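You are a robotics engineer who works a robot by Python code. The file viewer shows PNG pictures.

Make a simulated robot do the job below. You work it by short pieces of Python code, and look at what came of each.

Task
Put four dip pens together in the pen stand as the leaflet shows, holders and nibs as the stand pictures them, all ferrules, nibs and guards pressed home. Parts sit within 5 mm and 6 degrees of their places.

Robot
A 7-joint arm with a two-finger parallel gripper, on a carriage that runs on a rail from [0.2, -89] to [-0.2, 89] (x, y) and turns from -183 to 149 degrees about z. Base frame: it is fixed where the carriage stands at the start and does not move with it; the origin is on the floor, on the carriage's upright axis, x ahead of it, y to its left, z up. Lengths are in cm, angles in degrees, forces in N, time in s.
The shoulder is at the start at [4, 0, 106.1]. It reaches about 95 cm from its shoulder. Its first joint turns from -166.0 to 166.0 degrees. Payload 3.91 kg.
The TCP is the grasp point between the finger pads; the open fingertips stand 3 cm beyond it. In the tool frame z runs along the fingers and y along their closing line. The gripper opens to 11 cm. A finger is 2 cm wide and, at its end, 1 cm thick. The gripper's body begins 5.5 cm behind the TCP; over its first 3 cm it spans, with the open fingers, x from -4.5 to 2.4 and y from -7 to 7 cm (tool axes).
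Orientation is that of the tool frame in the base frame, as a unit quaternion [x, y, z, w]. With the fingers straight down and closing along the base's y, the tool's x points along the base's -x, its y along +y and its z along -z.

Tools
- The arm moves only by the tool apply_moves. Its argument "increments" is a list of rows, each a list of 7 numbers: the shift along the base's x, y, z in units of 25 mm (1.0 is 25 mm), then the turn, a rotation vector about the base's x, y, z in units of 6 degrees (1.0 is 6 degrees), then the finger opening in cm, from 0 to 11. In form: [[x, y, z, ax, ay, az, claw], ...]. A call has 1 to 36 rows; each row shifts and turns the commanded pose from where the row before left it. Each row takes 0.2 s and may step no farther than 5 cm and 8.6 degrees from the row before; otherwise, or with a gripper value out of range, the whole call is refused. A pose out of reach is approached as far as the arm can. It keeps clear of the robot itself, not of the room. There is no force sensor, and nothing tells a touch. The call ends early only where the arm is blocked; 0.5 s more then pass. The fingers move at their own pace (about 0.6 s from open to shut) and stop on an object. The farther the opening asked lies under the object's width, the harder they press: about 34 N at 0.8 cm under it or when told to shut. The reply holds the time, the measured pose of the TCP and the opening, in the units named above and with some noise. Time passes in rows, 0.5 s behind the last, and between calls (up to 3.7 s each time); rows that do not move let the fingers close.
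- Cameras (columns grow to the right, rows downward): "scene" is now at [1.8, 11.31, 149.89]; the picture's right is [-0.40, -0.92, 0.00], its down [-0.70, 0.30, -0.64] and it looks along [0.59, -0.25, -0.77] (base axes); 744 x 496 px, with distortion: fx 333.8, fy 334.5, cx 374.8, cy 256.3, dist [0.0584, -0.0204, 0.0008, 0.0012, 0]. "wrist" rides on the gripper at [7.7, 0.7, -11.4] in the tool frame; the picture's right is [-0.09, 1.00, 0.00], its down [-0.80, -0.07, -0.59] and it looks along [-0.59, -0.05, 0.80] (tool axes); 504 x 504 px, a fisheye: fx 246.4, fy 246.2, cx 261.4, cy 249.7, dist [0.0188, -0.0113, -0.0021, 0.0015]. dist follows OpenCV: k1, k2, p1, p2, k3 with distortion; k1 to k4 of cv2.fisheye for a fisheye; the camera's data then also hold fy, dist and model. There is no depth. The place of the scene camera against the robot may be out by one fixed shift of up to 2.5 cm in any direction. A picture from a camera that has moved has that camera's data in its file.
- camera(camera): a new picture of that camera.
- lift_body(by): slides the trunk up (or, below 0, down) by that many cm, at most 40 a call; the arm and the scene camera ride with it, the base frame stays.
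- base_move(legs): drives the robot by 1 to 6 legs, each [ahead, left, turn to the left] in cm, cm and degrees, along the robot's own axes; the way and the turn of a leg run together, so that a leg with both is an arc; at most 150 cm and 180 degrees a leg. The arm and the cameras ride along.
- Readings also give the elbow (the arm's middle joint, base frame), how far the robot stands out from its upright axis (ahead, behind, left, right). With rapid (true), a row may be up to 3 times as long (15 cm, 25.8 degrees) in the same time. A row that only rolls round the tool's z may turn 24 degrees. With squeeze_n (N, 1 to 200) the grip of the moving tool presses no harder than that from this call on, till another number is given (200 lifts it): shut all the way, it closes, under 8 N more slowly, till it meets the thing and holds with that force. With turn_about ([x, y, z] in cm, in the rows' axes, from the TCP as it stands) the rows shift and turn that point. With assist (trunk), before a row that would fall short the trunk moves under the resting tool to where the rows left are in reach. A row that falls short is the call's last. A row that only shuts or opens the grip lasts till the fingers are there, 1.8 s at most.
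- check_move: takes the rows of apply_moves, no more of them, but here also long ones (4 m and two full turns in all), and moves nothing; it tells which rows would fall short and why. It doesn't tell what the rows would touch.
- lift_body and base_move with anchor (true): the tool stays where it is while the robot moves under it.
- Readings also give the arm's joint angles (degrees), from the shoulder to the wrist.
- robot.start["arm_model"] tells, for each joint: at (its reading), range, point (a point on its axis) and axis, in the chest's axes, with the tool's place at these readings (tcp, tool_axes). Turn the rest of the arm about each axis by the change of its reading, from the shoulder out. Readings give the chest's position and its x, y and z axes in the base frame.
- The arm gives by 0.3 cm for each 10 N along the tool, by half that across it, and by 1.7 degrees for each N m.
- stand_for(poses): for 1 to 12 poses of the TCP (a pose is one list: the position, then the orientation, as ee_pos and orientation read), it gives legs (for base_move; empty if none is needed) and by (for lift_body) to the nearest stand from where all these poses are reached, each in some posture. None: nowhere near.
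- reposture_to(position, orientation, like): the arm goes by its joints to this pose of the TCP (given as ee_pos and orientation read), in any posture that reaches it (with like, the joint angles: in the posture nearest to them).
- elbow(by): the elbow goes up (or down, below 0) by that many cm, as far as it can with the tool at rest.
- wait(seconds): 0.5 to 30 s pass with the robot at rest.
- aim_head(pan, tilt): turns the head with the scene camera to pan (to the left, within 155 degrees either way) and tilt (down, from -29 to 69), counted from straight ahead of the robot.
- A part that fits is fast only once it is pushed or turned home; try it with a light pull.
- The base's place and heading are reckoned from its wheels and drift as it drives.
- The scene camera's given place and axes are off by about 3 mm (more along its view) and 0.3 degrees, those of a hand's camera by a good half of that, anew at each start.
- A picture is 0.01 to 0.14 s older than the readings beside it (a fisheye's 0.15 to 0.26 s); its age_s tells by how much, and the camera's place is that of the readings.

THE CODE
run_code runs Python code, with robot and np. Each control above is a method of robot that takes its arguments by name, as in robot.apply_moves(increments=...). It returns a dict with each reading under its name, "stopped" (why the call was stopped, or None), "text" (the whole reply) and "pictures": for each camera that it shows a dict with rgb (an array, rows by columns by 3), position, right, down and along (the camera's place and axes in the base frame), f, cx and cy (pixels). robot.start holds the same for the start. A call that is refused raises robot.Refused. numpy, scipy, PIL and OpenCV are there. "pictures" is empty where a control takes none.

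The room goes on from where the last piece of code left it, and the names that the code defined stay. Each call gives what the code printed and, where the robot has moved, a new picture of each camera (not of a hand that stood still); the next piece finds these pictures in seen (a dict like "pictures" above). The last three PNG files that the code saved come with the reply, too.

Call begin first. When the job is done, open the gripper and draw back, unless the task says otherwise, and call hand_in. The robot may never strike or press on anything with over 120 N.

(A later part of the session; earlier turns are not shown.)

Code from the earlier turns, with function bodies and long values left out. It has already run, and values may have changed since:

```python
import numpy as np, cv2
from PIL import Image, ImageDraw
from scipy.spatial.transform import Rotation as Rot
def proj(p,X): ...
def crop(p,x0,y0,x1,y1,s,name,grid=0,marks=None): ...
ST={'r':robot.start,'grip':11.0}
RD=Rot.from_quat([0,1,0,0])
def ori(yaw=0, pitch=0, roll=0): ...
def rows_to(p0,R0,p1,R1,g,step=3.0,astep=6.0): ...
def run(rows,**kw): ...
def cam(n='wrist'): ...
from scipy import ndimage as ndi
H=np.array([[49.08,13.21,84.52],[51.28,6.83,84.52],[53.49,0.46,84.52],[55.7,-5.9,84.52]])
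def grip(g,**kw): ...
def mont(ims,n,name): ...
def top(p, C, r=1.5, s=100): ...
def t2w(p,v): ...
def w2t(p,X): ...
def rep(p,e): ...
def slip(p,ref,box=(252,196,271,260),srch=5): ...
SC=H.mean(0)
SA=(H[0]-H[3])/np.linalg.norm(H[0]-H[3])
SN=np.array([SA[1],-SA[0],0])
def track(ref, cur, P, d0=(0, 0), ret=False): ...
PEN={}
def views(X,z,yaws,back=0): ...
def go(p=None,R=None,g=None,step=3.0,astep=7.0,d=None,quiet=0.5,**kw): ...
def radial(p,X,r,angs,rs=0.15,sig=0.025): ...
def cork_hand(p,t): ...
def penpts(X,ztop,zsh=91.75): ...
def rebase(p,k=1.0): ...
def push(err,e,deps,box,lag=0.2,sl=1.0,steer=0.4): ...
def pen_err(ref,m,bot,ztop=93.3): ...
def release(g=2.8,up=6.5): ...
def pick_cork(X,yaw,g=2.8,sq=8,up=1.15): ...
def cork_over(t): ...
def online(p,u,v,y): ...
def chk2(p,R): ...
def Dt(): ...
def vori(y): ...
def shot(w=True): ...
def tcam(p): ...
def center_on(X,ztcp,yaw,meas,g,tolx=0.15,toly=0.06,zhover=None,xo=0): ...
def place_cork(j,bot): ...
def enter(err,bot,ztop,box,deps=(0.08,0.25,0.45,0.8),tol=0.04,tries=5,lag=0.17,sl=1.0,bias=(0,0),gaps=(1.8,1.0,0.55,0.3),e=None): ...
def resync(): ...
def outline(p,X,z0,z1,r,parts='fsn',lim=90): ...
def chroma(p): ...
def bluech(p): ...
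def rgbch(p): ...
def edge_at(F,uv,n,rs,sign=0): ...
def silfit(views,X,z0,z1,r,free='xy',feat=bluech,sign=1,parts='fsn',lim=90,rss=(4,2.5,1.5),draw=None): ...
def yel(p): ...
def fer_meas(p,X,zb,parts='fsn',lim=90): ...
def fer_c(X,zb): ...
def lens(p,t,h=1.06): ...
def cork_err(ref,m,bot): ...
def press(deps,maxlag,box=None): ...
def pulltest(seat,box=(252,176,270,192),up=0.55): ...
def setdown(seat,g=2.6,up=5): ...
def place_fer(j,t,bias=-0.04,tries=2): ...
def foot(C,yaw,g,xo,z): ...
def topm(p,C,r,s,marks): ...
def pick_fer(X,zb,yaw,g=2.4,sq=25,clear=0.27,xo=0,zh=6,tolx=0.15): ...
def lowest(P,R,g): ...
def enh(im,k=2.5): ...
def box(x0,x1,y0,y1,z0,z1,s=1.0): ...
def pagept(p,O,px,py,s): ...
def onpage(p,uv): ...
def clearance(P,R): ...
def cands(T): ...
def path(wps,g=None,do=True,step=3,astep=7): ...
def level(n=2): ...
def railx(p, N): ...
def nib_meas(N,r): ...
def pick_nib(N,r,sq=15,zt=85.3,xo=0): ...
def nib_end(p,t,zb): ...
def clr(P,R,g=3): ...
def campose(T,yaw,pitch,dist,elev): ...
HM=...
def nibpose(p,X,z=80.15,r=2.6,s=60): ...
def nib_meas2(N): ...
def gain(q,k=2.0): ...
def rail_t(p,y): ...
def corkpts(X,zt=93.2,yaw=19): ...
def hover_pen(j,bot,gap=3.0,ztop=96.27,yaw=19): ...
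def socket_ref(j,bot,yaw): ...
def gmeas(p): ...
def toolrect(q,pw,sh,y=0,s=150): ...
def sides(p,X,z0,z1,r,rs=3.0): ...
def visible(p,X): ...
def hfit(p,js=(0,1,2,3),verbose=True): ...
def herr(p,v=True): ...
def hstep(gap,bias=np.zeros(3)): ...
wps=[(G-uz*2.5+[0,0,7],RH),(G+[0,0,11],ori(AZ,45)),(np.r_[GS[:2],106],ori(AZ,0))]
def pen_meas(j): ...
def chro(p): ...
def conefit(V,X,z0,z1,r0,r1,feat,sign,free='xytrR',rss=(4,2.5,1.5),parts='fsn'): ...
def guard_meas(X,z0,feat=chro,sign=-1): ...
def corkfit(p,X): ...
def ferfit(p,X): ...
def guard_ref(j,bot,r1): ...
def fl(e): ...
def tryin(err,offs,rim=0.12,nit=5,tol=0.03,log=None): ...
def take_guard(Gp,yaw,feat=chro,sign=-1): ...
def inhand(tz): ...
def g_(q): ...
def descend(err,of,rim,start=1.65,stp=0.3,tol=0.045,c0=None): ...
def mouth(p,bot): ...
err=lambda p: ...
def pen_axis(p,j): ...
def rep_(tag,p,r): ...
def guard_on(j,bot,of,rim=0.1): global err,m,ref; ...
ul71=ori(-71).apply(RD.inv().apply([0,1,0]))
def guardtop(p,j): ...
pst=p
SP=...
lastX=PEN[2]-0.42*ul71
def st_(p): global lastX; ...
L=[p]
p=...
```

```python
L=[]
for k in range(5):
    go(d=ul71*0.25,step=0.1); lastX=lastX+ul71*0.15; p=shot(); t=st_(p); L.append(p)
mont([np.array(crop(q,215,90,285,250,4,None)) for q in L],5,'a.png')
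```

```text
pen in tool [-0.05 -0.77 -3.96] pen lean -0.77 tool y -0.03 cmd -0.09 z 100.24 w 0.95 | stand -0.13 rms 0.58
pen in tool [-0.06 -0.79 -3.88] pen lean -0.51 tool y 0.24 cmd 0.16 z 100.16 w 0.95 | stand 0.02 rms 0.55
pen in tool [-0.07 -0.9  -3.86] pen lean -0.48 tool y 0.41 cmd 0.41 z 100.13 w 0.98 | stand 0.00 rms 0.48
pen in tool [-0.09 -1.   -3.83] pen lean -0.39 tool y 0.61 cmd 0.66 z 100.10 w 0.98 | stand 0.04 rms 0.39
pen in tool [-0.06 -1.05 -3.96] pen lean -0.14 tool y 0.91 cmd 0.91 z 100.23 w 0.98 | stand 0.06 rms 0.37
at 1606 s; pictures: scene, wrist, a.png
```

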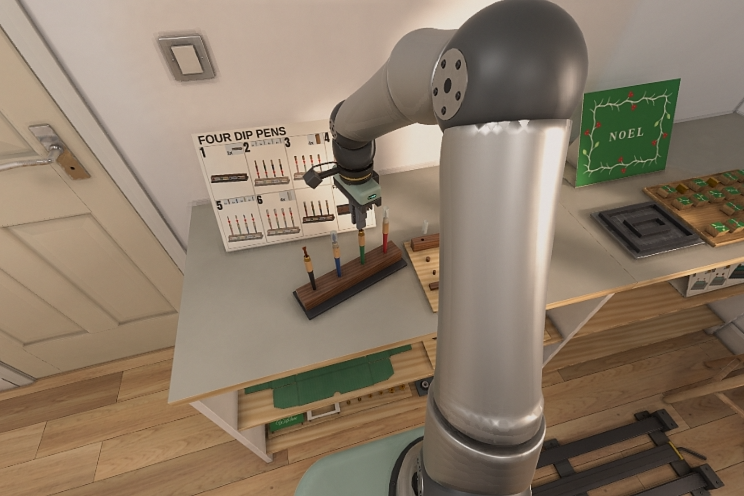

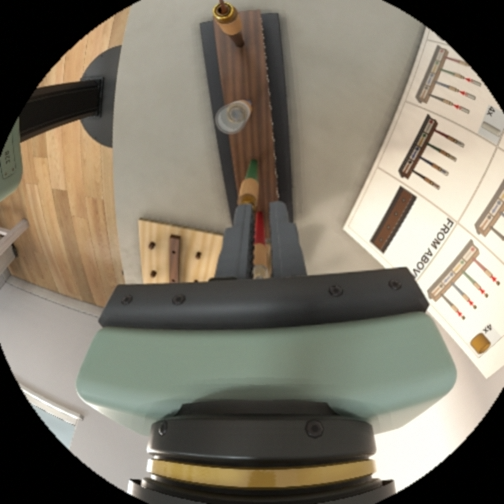

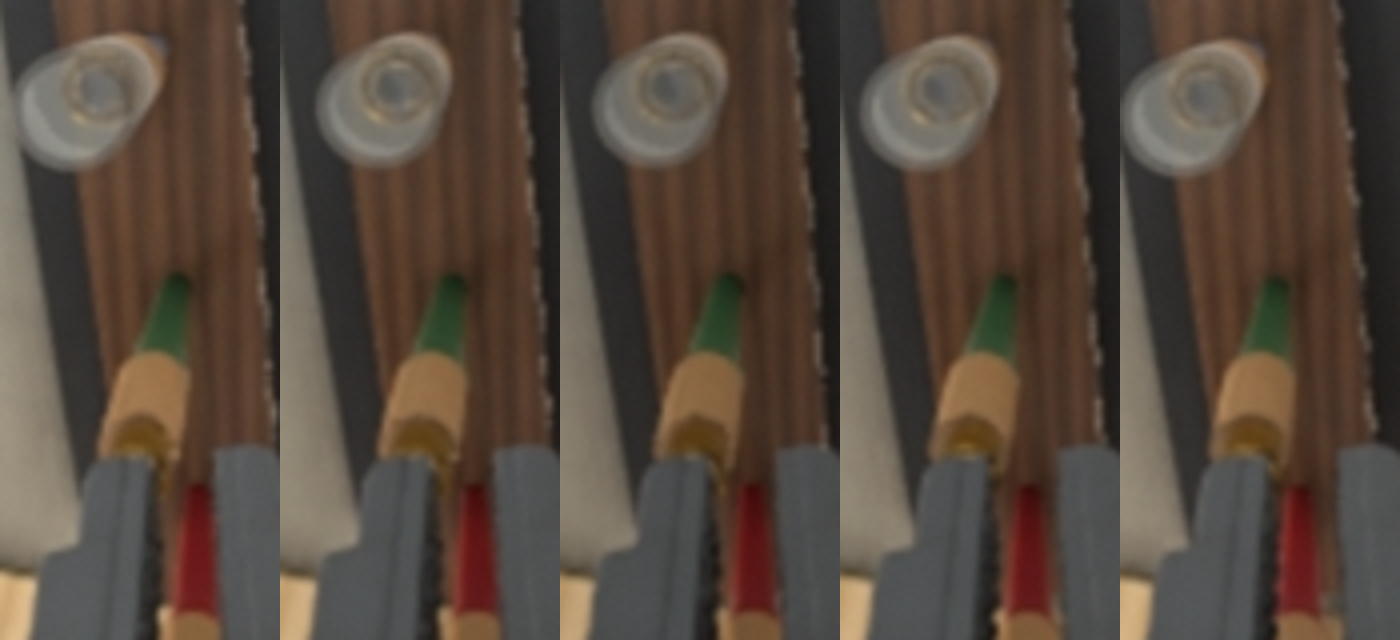

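```python
CB=(238,170,262,188)
go(d=ul71*0.05,step=0.1); pn=shot(); st_(pn); L=[pn]
for k in range(3):
    go(d=[0,0,0.25],step=0.1); p=shot(); print('z %.2f'%p['pt'][2],'cork in pic',slip(p,pn,CB,srch=6)); L.append(p)
mont([np.array(crop(q,225,150,275,240,6,None)) for q in L],4,'a.png')
```

```text
pen in tool [-0.07 -1.06 -3.92] pen lean -0.19 tool y 0.86 cmd 0.96 z 100.19 w 0.98 | stand -0.02 rms 0.40
z 100.42 cork in pic (0.2, -0.8, 1.0)
z 100.63 cork in pic (0.2, -1.8, 1.0)
z 100.84 cork in pic (1.0, -2.4, 1.0)
at 1611 s; pictures: scene, wrist, a.png
```

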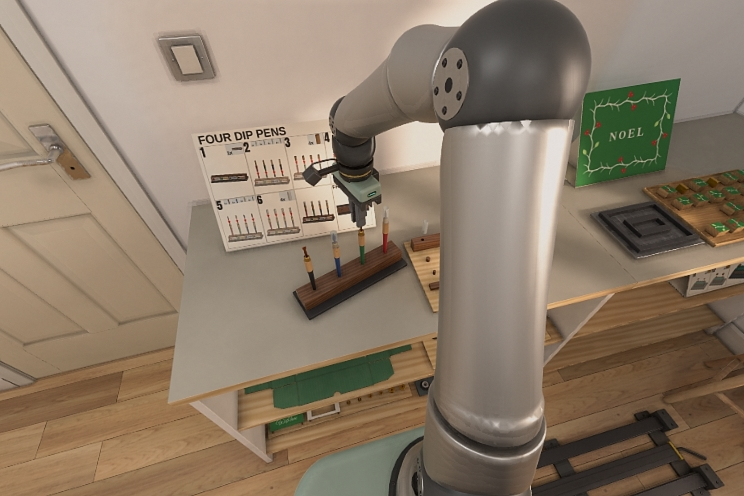

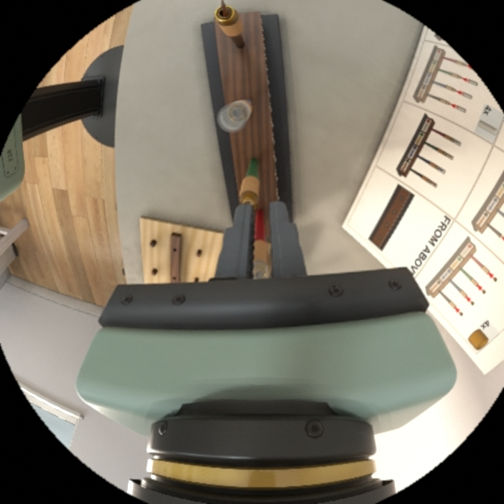

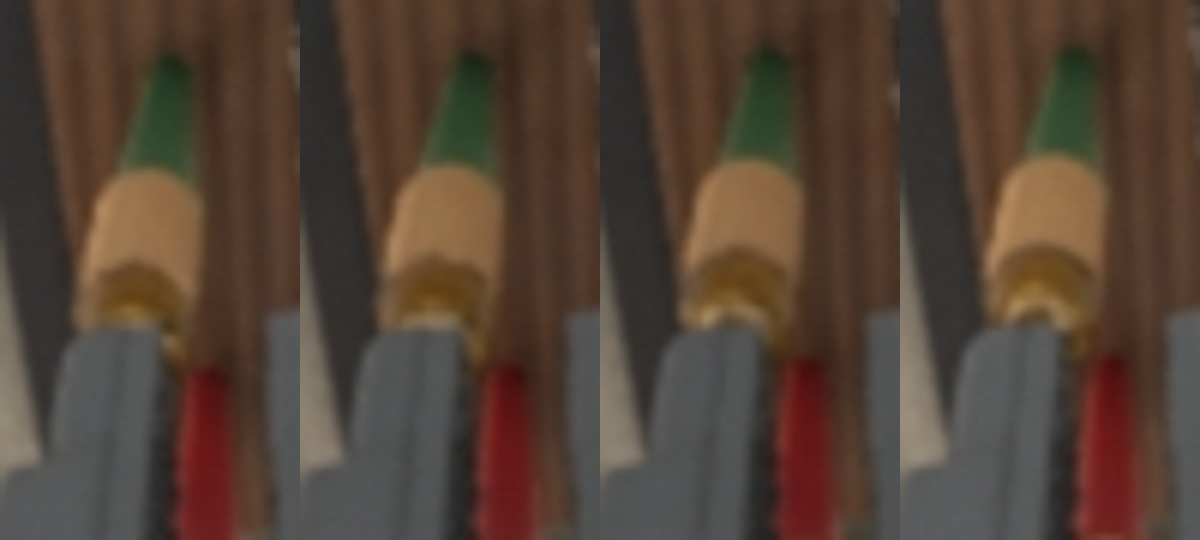

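```python
L=[p]
for k in range(4):
    go(d=[0,0,0.25],step=0.1); p=shot(); print('z %.2f'%p['pt'][2],'cork in pic',slip(p,pn,CB,srch=9)); L.append(p)
mont([np.array(crop(q,233,160,269,220,7,None)) for q in L],5,'a.png')
SS=[cam('scene') for k in range(3)]; avg=dict(SS[0]); avg['rgb']=np.mean([q['rgb'] for q in SS],0).astype(np.uint8); crop(avg,345,205,380,250,16,'b.png')
```

```text
z 101.04 cork in pic (1.4, -2.8, 0.99)
z 101.36 cork in pic (1.4, -3.8, 0.99)
z 101.60 cork in pic (1.0, -3.6, 0.99)
z 101.75 cork in pic (1.8, -5.0, 0.98)
at 1617 s; pictures: scene, wrist, a.png, b.png
```

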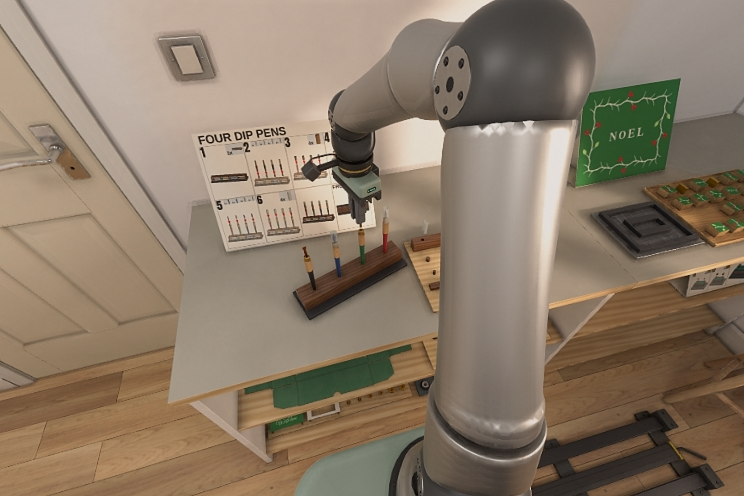

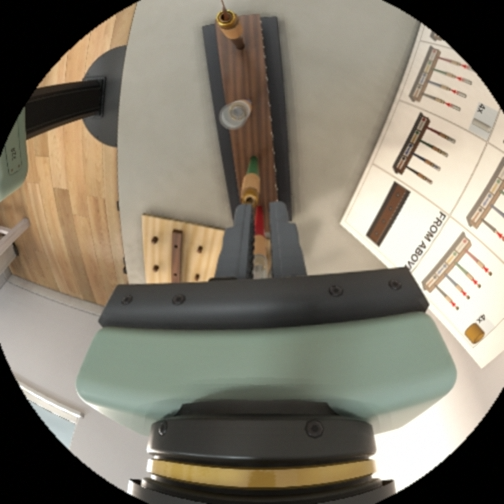

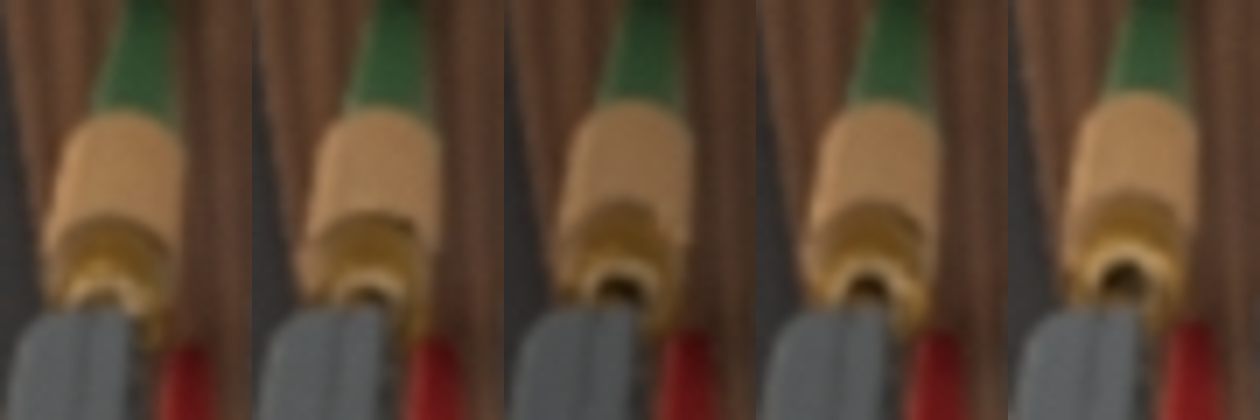

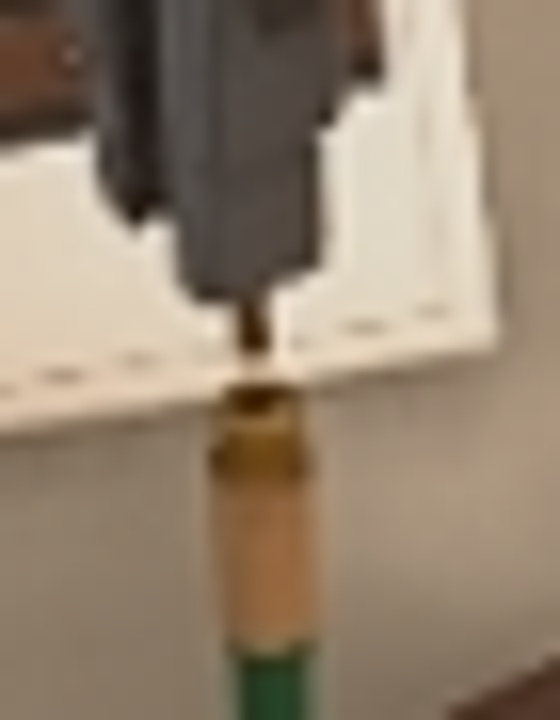

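```python
go(d=[0,0,5],step=1.5)
def Rroll(a,az=0):
    a=np.radians(a); h=np.array([np.cos(np.radians(az)),np.sin(np.radians(az)),0]); zt=h*np.sin(a)-np.array([0,0,1.])*np.cos(a); yt=h*np.cos(a)+np.array([0,0,1.])*np.sin(a)
    return Rot.from_matrix(np.c_[np.cross(yt,zt),yt,zt])
print((Rroll(0)*ori(-90).inv()).magnitude())
SE=np.array([-0.07,-1.0,-4.75]); RR=Rroll(45,10); spot=np.array([50,29,80.0]); Pc=spot+[0,0,0.18]-RR.apply(RD.inv().apply(SE)); print(Pc.round(2),clearance(Pc,RR).round(1))
wps=[([46,12,108],ori(-75)),([47,28,104],Rroll(15,10)),(Pc+[0,0,8],RR),(Pc+[0,0,1.0],RR)]
path(wps,step=2.5,astep=5); p=shot(); print(ST['r']['gripper_width'],ST['r']['joint angles'],(p['pt']-ST['cp']).round(2))
crop(p,221,160,301,250,8,'a.png',marks=proj(p,[t2w(p,SE)]))
```

```text
2.2204460492503136e-16
Traceback (most recent call last):
  File "code198", line 6, in <module>
    SE=np.array([-0.07,-1.0,-4.75]); RR=Rroll(45,10); spot=np.array([50,29,80.0]); Pc=spot+[0,0,0.18]-RR.apply(RD.inv().apply(SE)); print(Pc.round(2),clearance(Pc,RR).round(1))
                                                                                                                                                      ~~~~~~~~~^^^^^^^
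  File "code80", line 16, in clearance
    X=P+R.apply(HM); c=[((X-p0_)@pn).min(),X[:,2].min()-80]
                         ~~~~~~~^~~
ValueError: matmul: Input operand 1 does not have enough dimensions (has 0, gufunc core with signature (n?,k),(k,m?)->(n?,m?) requires 1)
at 1618 s; pictures: scene, wrist
```

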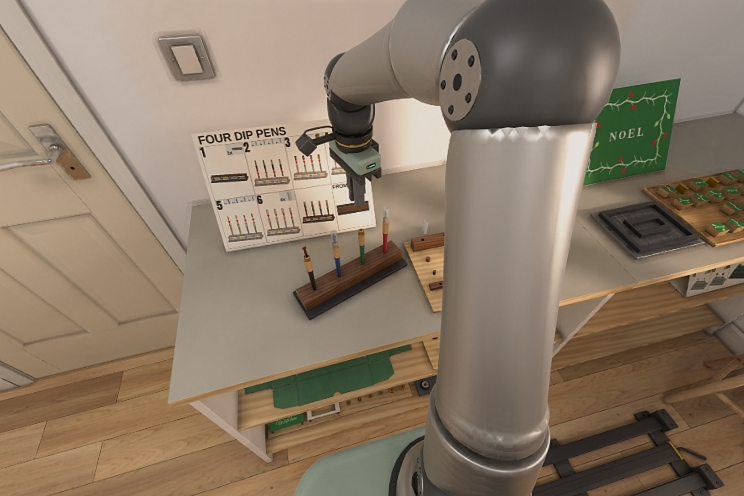

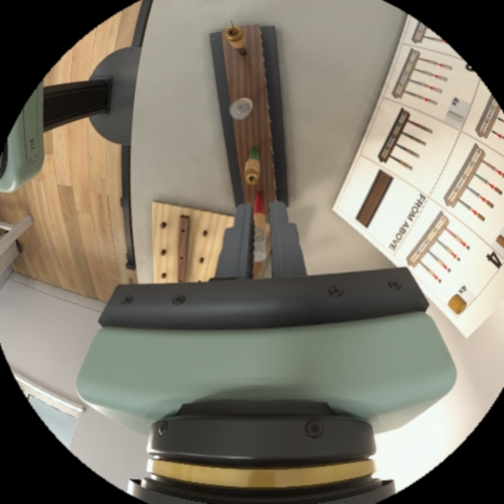

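```python
def clearance(P,R):
    X=np.array(P)+R.apply(HM); c=[67-X[:,0].max(),X[:,2].min()-80]
    dp=min(np.linalg.norm(X-np.c_[np.tile(H[j][:2],(len(X),1)),np.clip(X[:,2],80,99.5)],axis=1).min() for j in range(4))-0.8
    L=X-SC; ds=np.linalg.norm(np.clip(np.c_[np.abs(L@SA)-14,np.abs(L@SN)-4.5,X[:,2]-84.6],0,None),axis=1).min()
    return np.array(c+[dp,ds])
print(SC,SA,SN,HM.min(0),HM.max(0))
print(Pc.round(2),clearance(Pc,RR).round(1))
wps=[([46,12,108],ori(-75)),([47,28,104],Rroll(15,10)),(Pc+[0,0,8],RR),(Pc+[0,0,1.0],RR)]
for P_,R_ in wps: print(clearance(P_,R_).round(1))
path(wps,do=False)
```

```text
[52.3875  3.65   84.52  ] [-0.32733133  0.94490963  0.        ] [0.94490963 0.32733133 0.        ] [ -6.2  -7.2 -27. ] [10.8  7.2  3. ]
[47.4  28.47 84.25] [16.   0.8  8.6  6.9]
[12.9 25.   4.9 20.4]
[13.8 20.6 13.2 18.9]
[16.   8.8  8.6 10.4]
[16.   1.8  8.6  7.4]
every row is in reach
at 1618 s; pictures: scene, wrist
```

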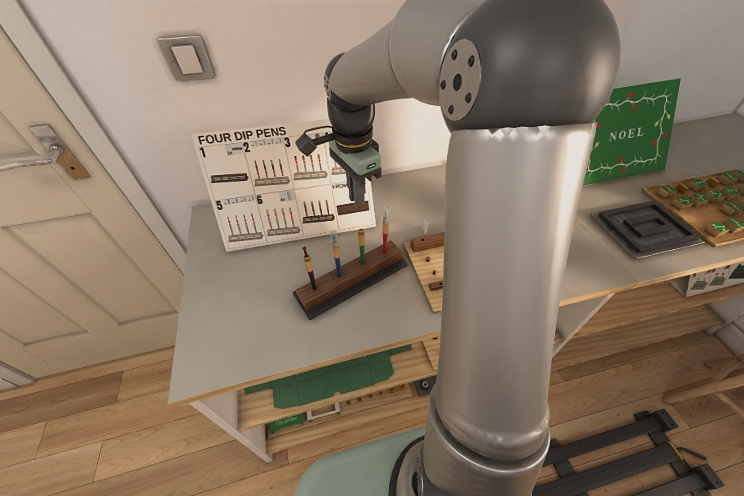

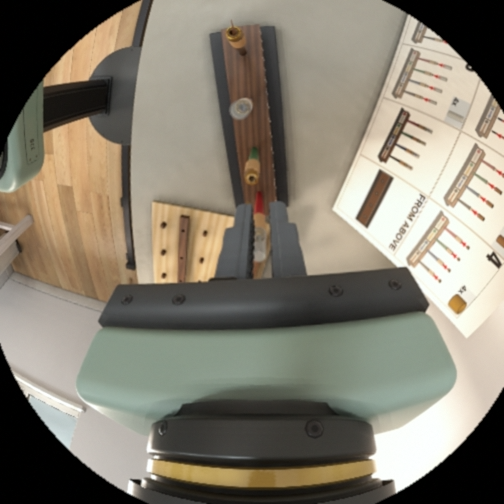

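```python
path(wps,step=2.5,astep=5); p=shot(); print(ST['r']['gripper_width'],ST['r']['joint angles'],ST['r']['elbow'],(p['pt']-ST['cp']).round(2))
crop(p,221,160,301,250,8,'a.png',marks=proj(p,[t2w(p,SE)]))
```

```text
every row is in reach
0.98 [-86.1, 55.1, -52.2, 127.4, -17.6, -22.5, 160.3] [9.28, 31.94, 125.96] [ 0.02 -0.17  0.01]
at 1625 s; pictures: scene, wrist, a.png
```

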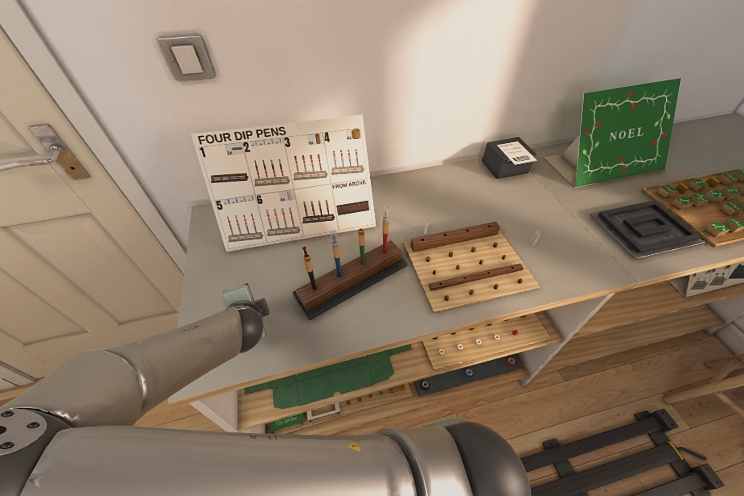

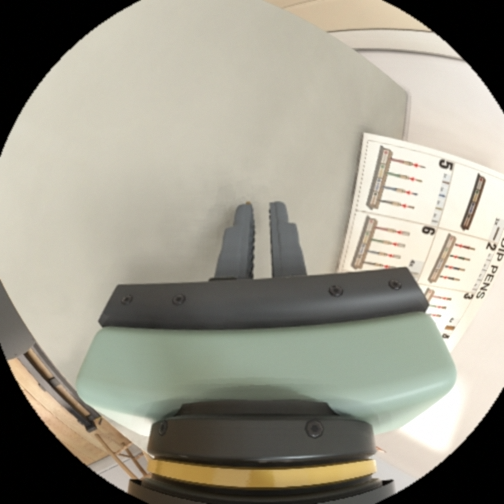

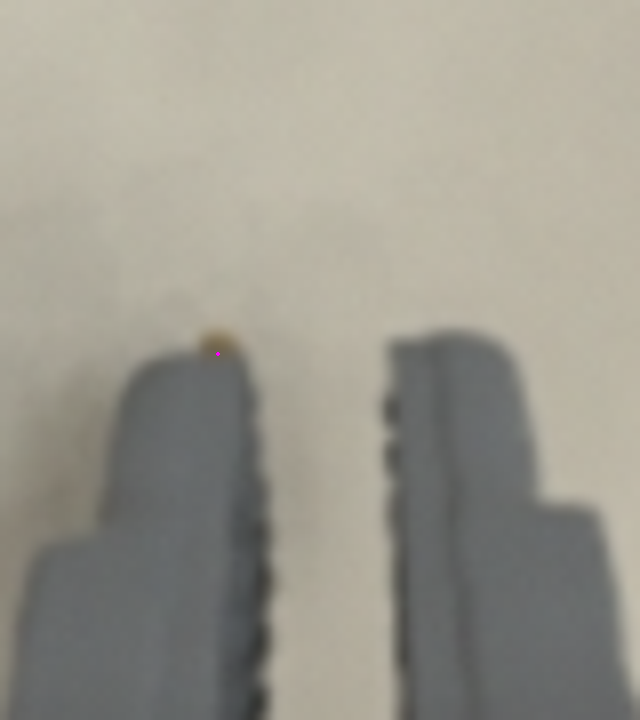

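```python
h=np.array([np.cos(np.radians(10)),np.sin(np.radians(10)),0]); go(Pc+[0,0,0.3],step=0.3); p=shot(); oz=p['pt'][2]-ST['cp'][2]; L=[p]; pz0=p
def gold(p):
    c=p['rgb'][170:260,225:300].astype(float); y=(c[...,0]+c[...,1])/2-c[...,2]; y-=np.median(y); mk=y>16
    ii,jj=np.nonzero(mk); return (int(mk.sum()),round(jj.mean()+225,1),round(ii.mean()+170,1)) if mk.any() else (0,0,0)
g0=gold(p); print(g0)
for k in range(5):
    go(d=-h*0.2+[0,0,-0.14],step=0.1,quiet=1.5); p=shot(); L.append(p); g=gold(p); lag=p['pt'][2]-ST['cp'][2]-oz
    print('z %.2f lag %.2f h-lag %.2f'%(p['pt'][2]-Pc[2],lag,(p['pt']-ST['cp'])@h),g,ST['r']['gripper_width'])
    if lag>0.3 or g[0]>g0[0]+25: break
mont([np.array(crop(q,232,185,282,245,5,None)) for q in L],6,'a.png')
```

```text
(0, 0, 0)
z 0.13 lag 0.11 h-lag 0.02 (0, 0, 0) 0.94
z 0.01 lag 0.12 h-lag -0.04 (2, np.float64(249.5), np.float64(202.0)) 0.92
z 0.08 lag 0.34 h-lag 0.07 (0, 0, 0) 0.92
at 1630 s; pictures: scene, wrist, a.png
```

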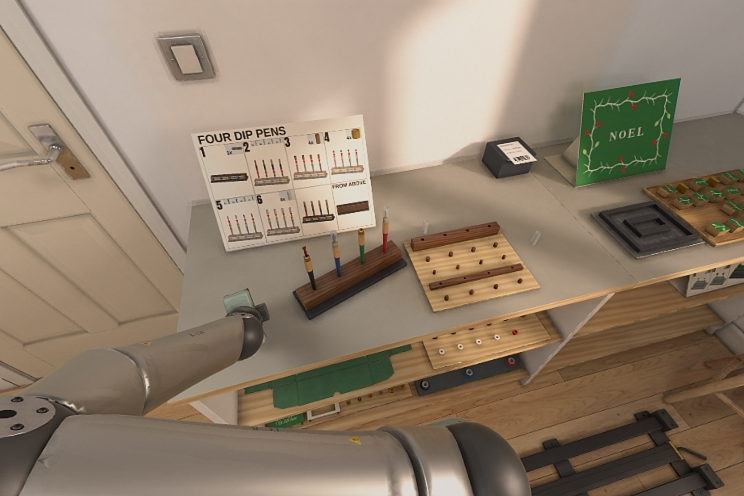

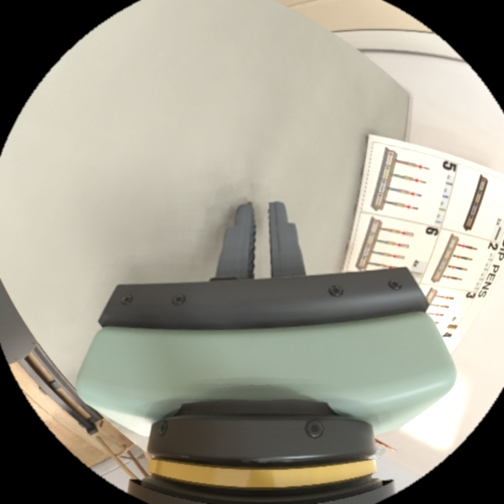

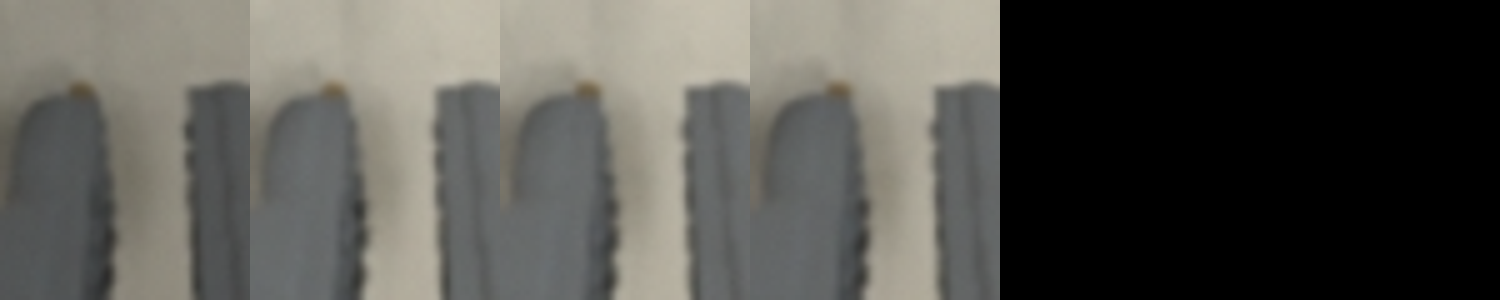

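```python
L=[p]; zprev=p['pt'][2]
for k in range(3):
    go(d=-h*0.2+[0,0,-0.12],step=0.1,quiet=1.5); p=shot(); L.append(p); g=gold(p); lag=p['pt'][2]-ST['cp'][2]-oz
    print('z %.2f lag %.2f h-lag %.2f'%(p['pt'][2]-Pc[2],lag,(p['pt']-ST['cp'])@h),g,ST['r']['gripper_width'])
    if lag>0.62 or g[0]>25: break
mont([np.array(crop(q,232,185,282,245,6,None)) for q in L],4,'a.png')
```

```text
z -0.05 lag 0.32 h-lag 0.09 (2, np.float64(250.5), np.float64(202.0)) 0.92
z -0.07 lag 0.43 h-lag 0.14 (0, 0, 0) 0.88
z -0.17 lag 0.45 h-lag 0.09 (5, np.float64(252.8), np.float64(202.6)) 0.83
at 1634 s; pictures: scene, wrist, a.png
```

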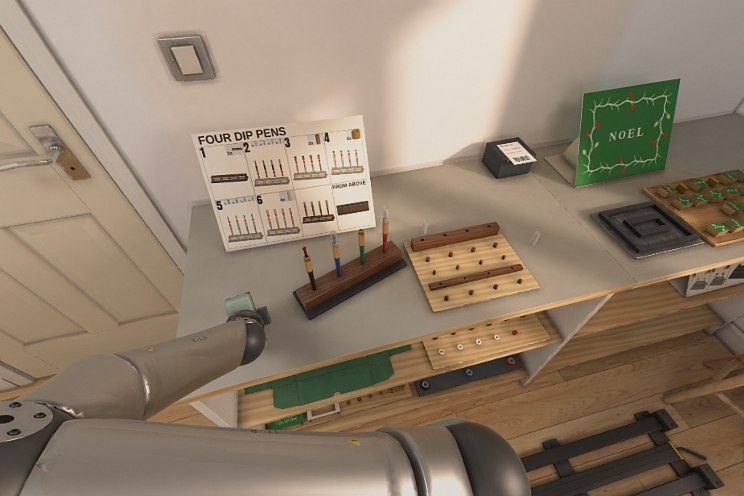

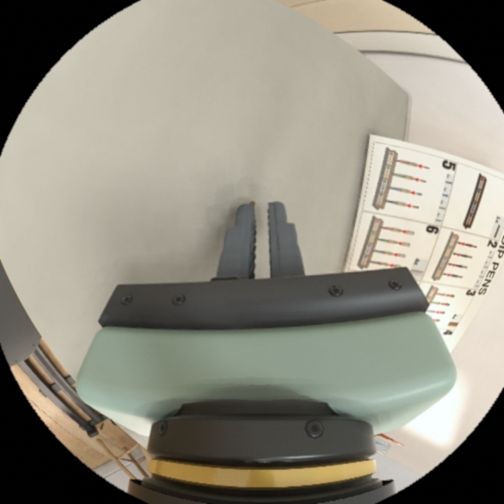

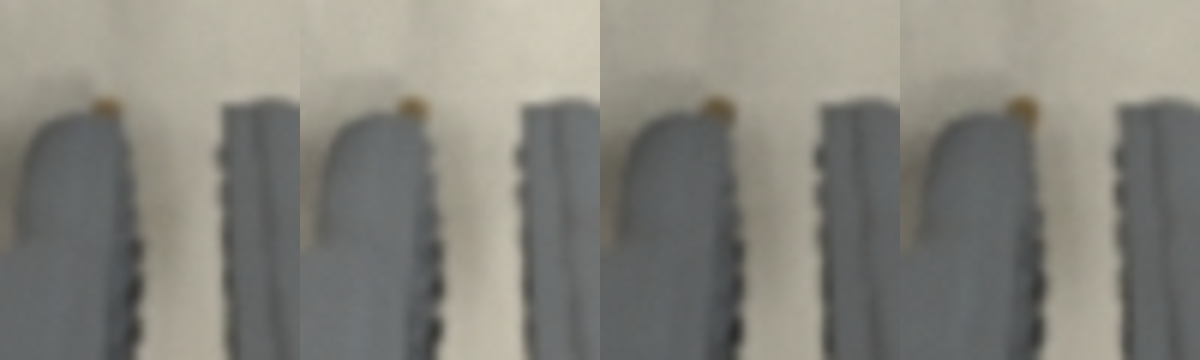

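```python
L=[p]
for k in range(3):
    go(d=-h*0.2+[0,0,-0.12],step=0.1,quiet=1.5); p=shot(); L.append(p); g=gold(p); lag=p['pt'][2]-ST['cp'][2]-oz
    print('z %.2f lag %.2f h-lag %.2f'%(p['pt'][2]-Pc[2],lag,(p['pt']-ST['cp'])@h),g,ST['r']['gripper_width'])
    if lag>0.75 or g[0]>30 or lag<0.2: break
mont([np.array(crop(q,232,185,282,245,6,None)) for q in L],4,'a.png')
```

```text
DEV [0.09 0.2  0.31] 1.31 None
z -0.23 lag 0.51 h-lag 0.04 (7, np.float64(253.1), np.float64(202.7)) 0.84
DEV [0.18 0.29 0.46] 1.5 None
z -0.22 lag 0.64 h-lag 0.13 (13, np.float64(253.8), np.float64(203.1)) 0.8
DEV [0.   0.22 0.58] 1.78 None
z -0.25 lag 0.73 h-lag 0.01 (13, np.float64(254.2), np.float64(202.9)) 0.79
at 1639 s; pictures: scene, wrist, a.png
```

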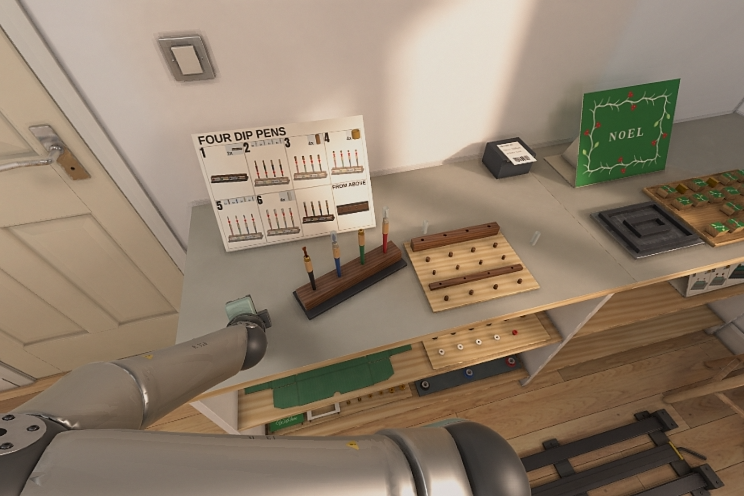

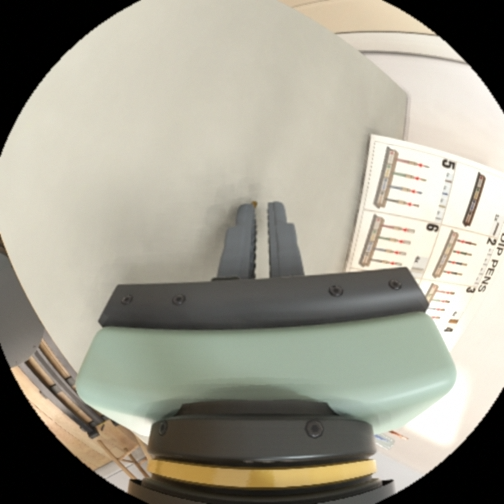

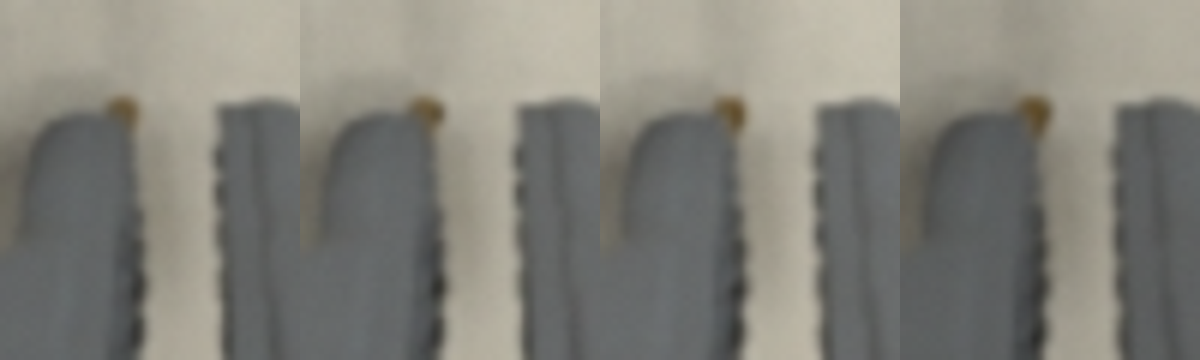

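```python
go(d=[0,0,0.7],step=0.15,quiet=1.5); go(d=[0,0,2.0],step=0.8); p=shot(); print(ST['r']['gripper_width'])
mont([np.array(crop(q,232,185,282,245,8,None)) for q in (pz0,p)],2,'a.png')
wps=[(ST['cp']+[0,0,8],RR),([44,24,106],Rroll(10,10)),([44,0,110],ori(-90)),([50,-33,104],ori(-150)),([53,-34,92],ori(-180))]
for P_,R_ in wps: print(clearance(P_,R_).round(1))
path(wps+[([52.5,-34,88],ori(-180,-35)),([52.5,-34,86],ori(-180,-70))],do=False)
```

```text
0.99
[17.8 10.6  9.5 11.9]
[16.2 22.7 10.4 19.5]
[15.8 27.   9.9 22.5]
[ 6.1 21.  22.3 25.9]
[ 3.2  9.  20.1 20.4]
every row is in reach
at 1642 s; pictures: scene, wrist, a.png
```

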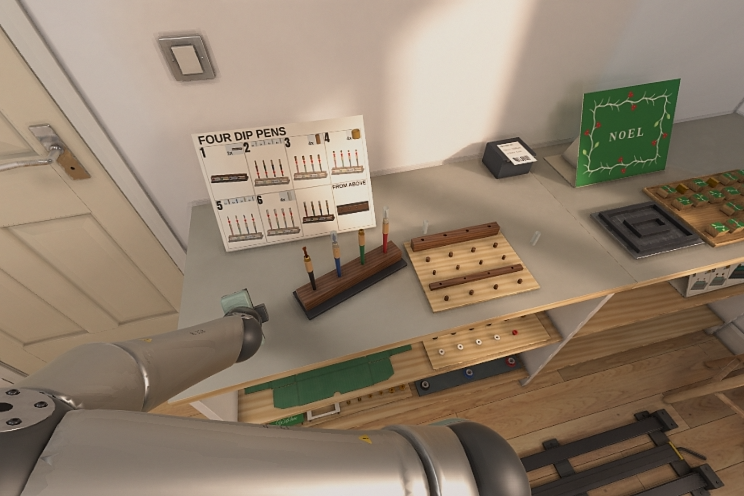

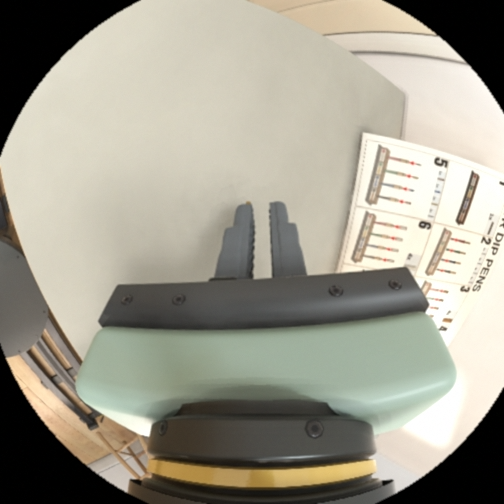

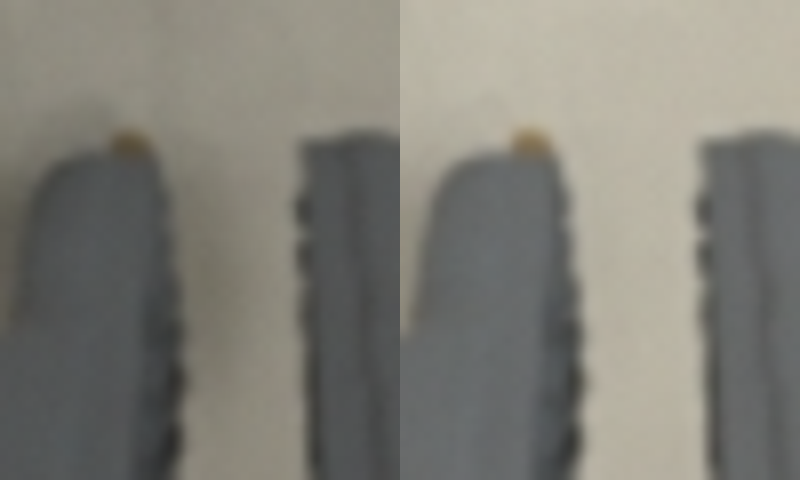

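```python
path(wps,step=2.5,astep=6); p=level(); print(ST['r']['joint angles'],ST['r']['elbow'])
im=top(p,[57.0,-33.4,83.85],4,100).copy()
for x in np.arange(53,61.1,1): im[min(799,int((61-x)*100)),:25]=(255,0,255)
Image.fromarray(im).save('a.png')
```

```text
every row is in reach
tilt [-0.39  0.11]
[5.9, 52.9, -47.2, 84.2, 41.5, 61.6, 117.8] [35.35, -6.03, 127.08]
at 1654 s; pictures: scene, wrist, a.png
```

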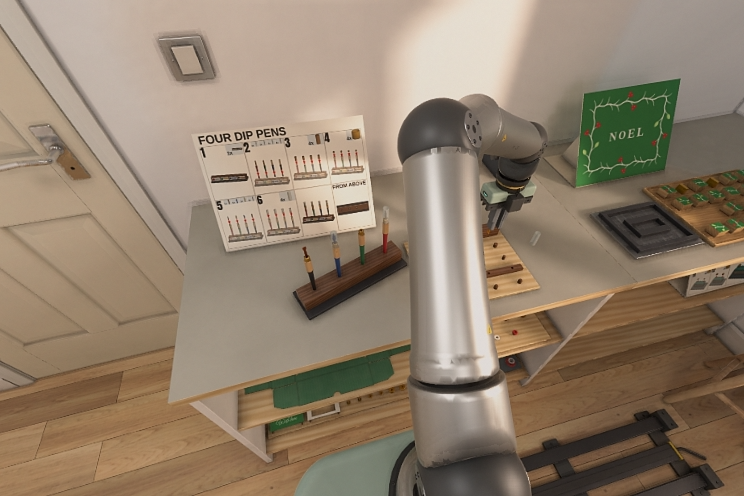

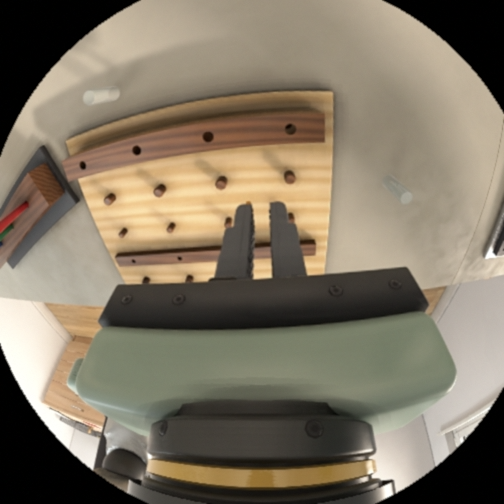

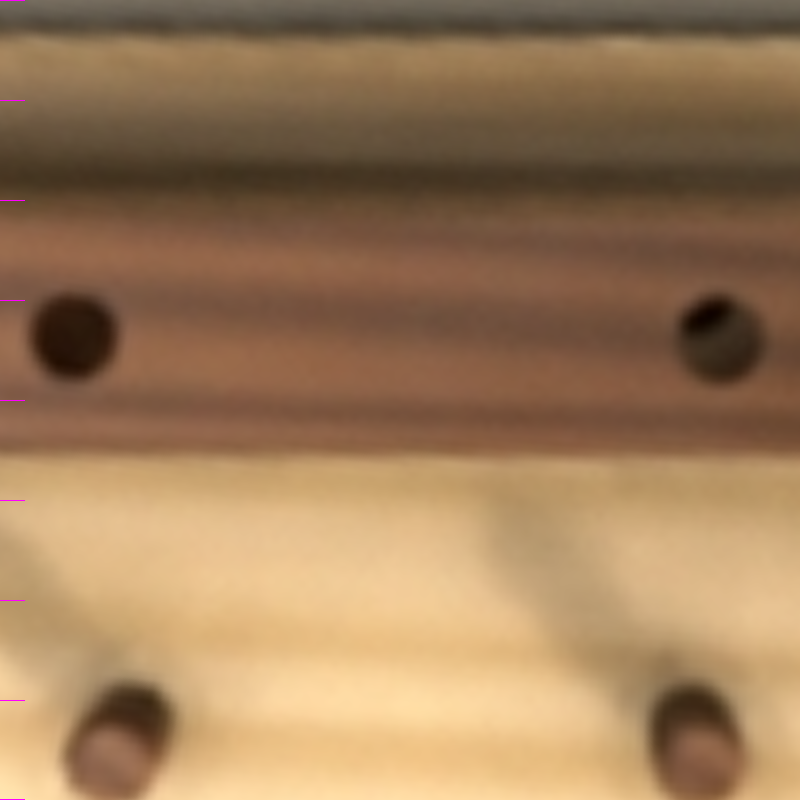

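```python
AT=np.array([-0.07,-1.0,-1.0]); YN=-32.4
def poseA(x,z,pitch): 
    R=ori(-180,pitch); return np.array([x,YN,z])-R.apply(RD.inv().apply(AT)),R
def go2(P,R,step=0.3,astep=3):
    r=run(rows_to(ST['cp'],ST['cR'],np.array(P,float),R,ST['grip'],step,astep)); ST['cp']=np.array(P,float); ST['cR']=R
    if r.get('stopped'): print(r['text']); raise RuntimeError('stopped')
    return r
for a_ in ((54.7,85.9,-62),(54,84.3,-62),(53.7,84.3,-30),(53.3,84.3,10)):
    P_,R_=poseA(*a_); X=P_+R_.apply(HM); k=X[:,2].argmin(); Xb=X[HM[:,2]<-5]; print(a_,X[k].round(1),Xb[Xb[:,2].argmin()].round(1))
wps=[poseA(54,91,-30),poseA(54.7,89,-62),poseA(54.7,86.6,-62)]
path(wps,step=1.5,astep=5); p=shot(); print(ST['r']['joint angles'],ST['r']['elbow'],t2w(p,AT).round(2),t2w(p,SE).round(2))
path([poseA(54,84.5,-62),poseA(53.7,84.5,-30),poseA(53.3,84.5,10)],do=False)
crop(p,211,140,311,260,6,'a.png',marks=proj(p,[t2w(p,SE)]+[[56.45,y,83.85] for y in np.arange(-36,-29,0.5)]))
```

```text
(54.7, 85.9, -62) [ 56.  -31.5  84. ] [ 43.8 -29.9  84.6]
(54, 84.3, -62) [ 55.3 -31.5  82.4] [ 43.1 -29.9  83. ]
(53.7, 84.3, -30) [ 53.8 -31.5  82. ] [ 46.4 -26.2  87.6]
(53.3, 84.3, 10) [ 53.9 -31.5  82.2] [ 56.9 -26.2  90.3]
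every row is in reach
[32.8, 48.5, -16.2, 113.5, 125.3, 58.6, 25.7] [29.3, -17.41, 128.64] [ 54.79 -32.13  86.65] [ 58.1  -32.12  84.89]
every row is in reach
at 1660 s; pictures: scene, wrist, a.png
```

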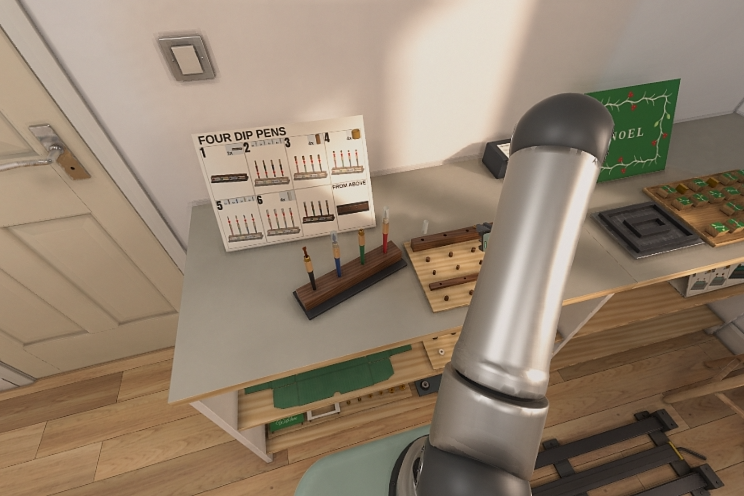

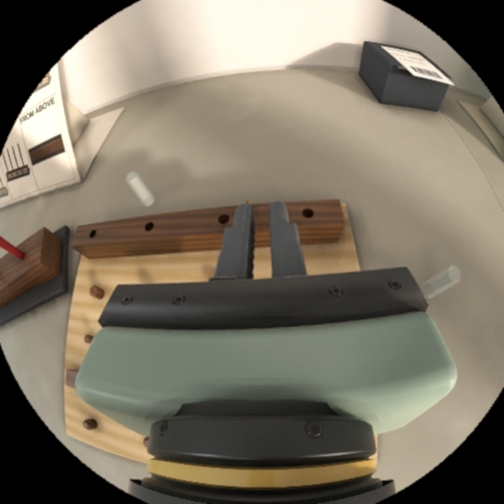

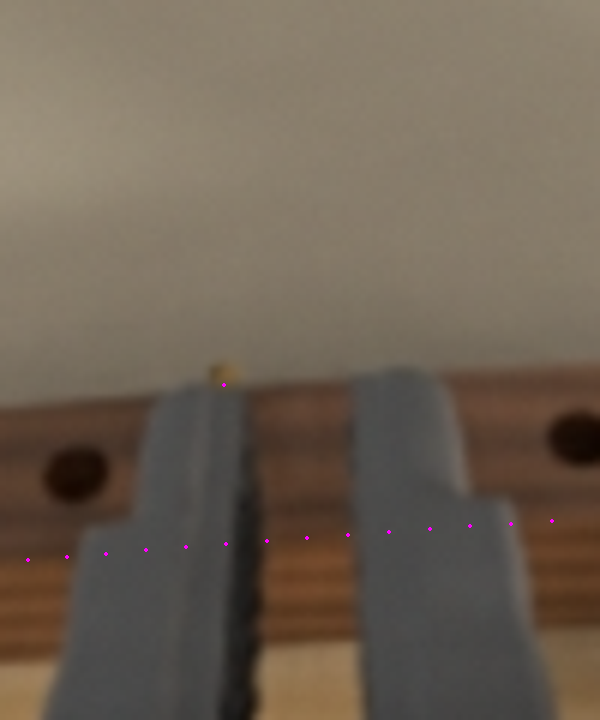

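```python
go2(*poseA(54.62,86.05,-62)); p=shot(); oA=t2w(p,AT)-np.array([54.62,YN,86.05]); print(oA.round(2)); L=[p]
def swing(x,z,pitch):
    go2(*poseA(x,z,pitch),step=0.15); p=shot(); A=t2w(p,AT); lag=A-np.array([x,YN,z])-oA
    dR=np.degrees((p['Rt']*p['D']*ST['cR'].inv()).magnitude())
    print('cmd',(round(x,2),round(z,2),pitch),'A',A.round(2),'lag',lag.round(2),'turn %.1f'%dR,'w',ST['r']['gripper_width']); L.append(p); return p,lag
for k in range(1,8):
    p,lag=swing(54.62-0.07*k,85.95-0.15*k,-62)
    if lag[2]>0.6: break
mont([np.array(crop(q,232,165,272,225,4,None)) for q in L],8,'a.png')
```

```text
[ 0.11  0.16 -0.03]
cmd (54.55, 85.8, -62) A [ 54.67 -32.19  85.86] lag [0.   0.05 0.09] turn 0.3 w 0.99
cmd (54.48, 85.65, -62) A [ 54.53 -32.25  85.86] lag [-0.06 -0.01  0.23] turn 0.5 w 1.0
cmd (54.41, 85.5, -62) A [ 54.5  -32.24  85.85] lag [-0.02  0.    0.38] turn 0.6 w 1.0
cmd (54.34, 85.35, -62) A [ 54.28 -32.23  85.55] lag [-0.17  0.01  0.23] turn 0.3 w 1.0
cmd (54.27, 85.2, -62) A [ 54.29 -32.22  85.29] lag [-0.09  0.02  0.12] turn 0.3 w 1.0
cmd (54.2, 85.05, -62) A [ 54.12 -32.32  85.22] lag [-0.19 -0.08  0.19] turn 0.3 w 0.99
cmd (54.13, 84.9, -62) A [ 54.11 -32.25  85.01] lag [-0.14 -0.01  0.14] turn 0.3 w 1.01
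at 1669 s; pictures: scene, wrist, a.png
```

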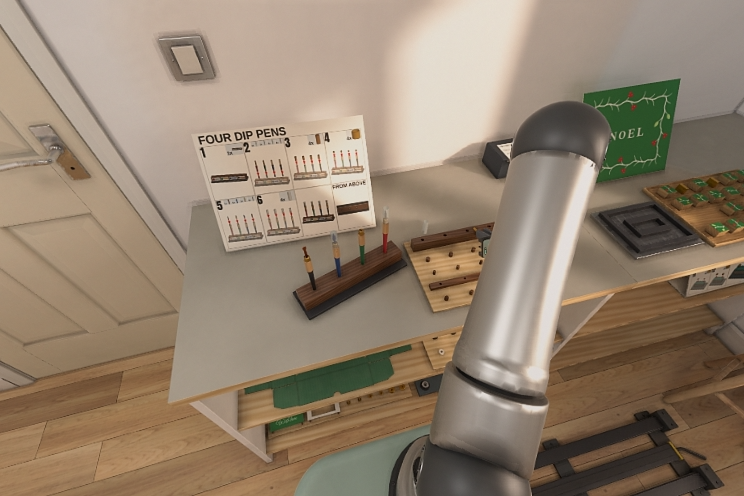

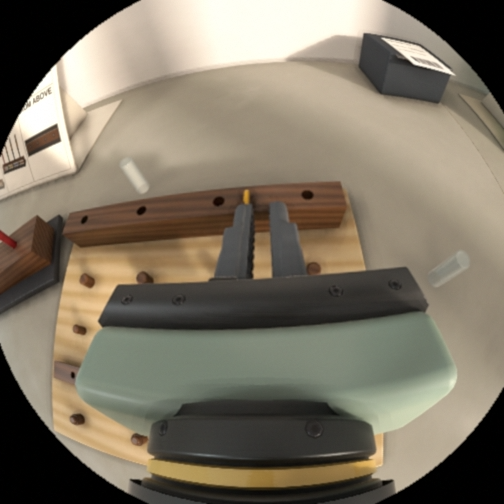

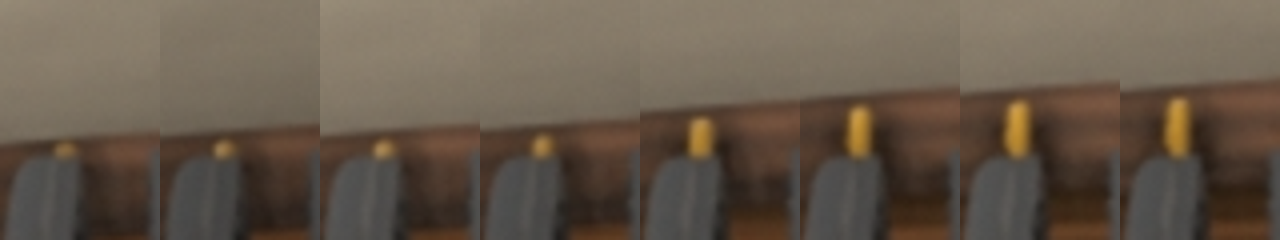

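```python
def endpos(p,z=84.15):
    A=t2w(p,AT); xs_=np.arange(A[0]+2.0,A[0]+6,0.02); P=np.stack(np.broadcast_arrays(xs_[:,None],A[1]+np.arange(-0.2,0.21,0.1)[None,:],z),-1).reshape(-1,3); uv=proj(p,P)
    c=np.stack([ndi.map_coordinates(p['rgb'][...,k].astype(float),[uv[:,1],uv[:,0]],order=1) for k in range(3)],-1).reshape(len(xs_),-1,3).mean(1); y=c[:,1]-c[:,2]
    th=(y.max()+np.median(y[-30:]))/2; xe=xs_[np.nonzero(y>th)[0].max()]; E=w2t(p,[xe,A[1],z]); v=E-AT
    print('      end x %.2f  from A %.2f  psi %.0f'%(xe,np.hypot(v[0],v[2]),np.degrees(np.arctan2(-v[0],-v[2])))); return xe
endpos(p); L=[p]
for k,pt_ in enumerate((-56,-50,-43,-36,-29,-22)):
    p,lag=swing(54.05-0.075*k,84.75-0.04*k,pt_); xe=endpos(p)
    if lag[2]>0.6 or xe<56.85: break
mont([np.array(crop(q,226,150,271,225,4,None)) for q in L],7,'a.png')
```

```text
end x 57.99  from A 3.98  psi 15
cmd (54.05, 84.75, -56) A [ 54.   -32.24  84.76] lag [-0.16 -0.    0.04] turn 0.3 w 1.0
      end x 58.32  from A 4.36  psi 26
cmd (53.97, 84.71, -50) A [ 53.99 -32.21  84.88] lag [-0.09  0.03  0.19] turn 0.3 w 1.0
      end x 58.43  from A 4.50  psi 30
cmd (53.9, 84.67, -43) A [ 53.99 -32.26  85.02] lag [-0.02 -0.02  0.38] turn 0.9 w 0.99
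      end x 58.35  from A 4.45  psi 35
cmd (53.82, 84.63, -36) A [ 53.98 -32.3   85.11] lag [ 0.04 -0.06  0.5 ] turn 1.1 w 0.99
      end x 58.24  from A 4.37  psi 40
cmd (53.75, 84.59, -29) A [ 53.88 -32.3   85.27] lag [ 0.02 -0.06  0.7 ] turn 1.0 w 1.02
      end x 58.04  from A 4.31  psi 45
at 1677 s; pictures: scene, wrist, a.png
```

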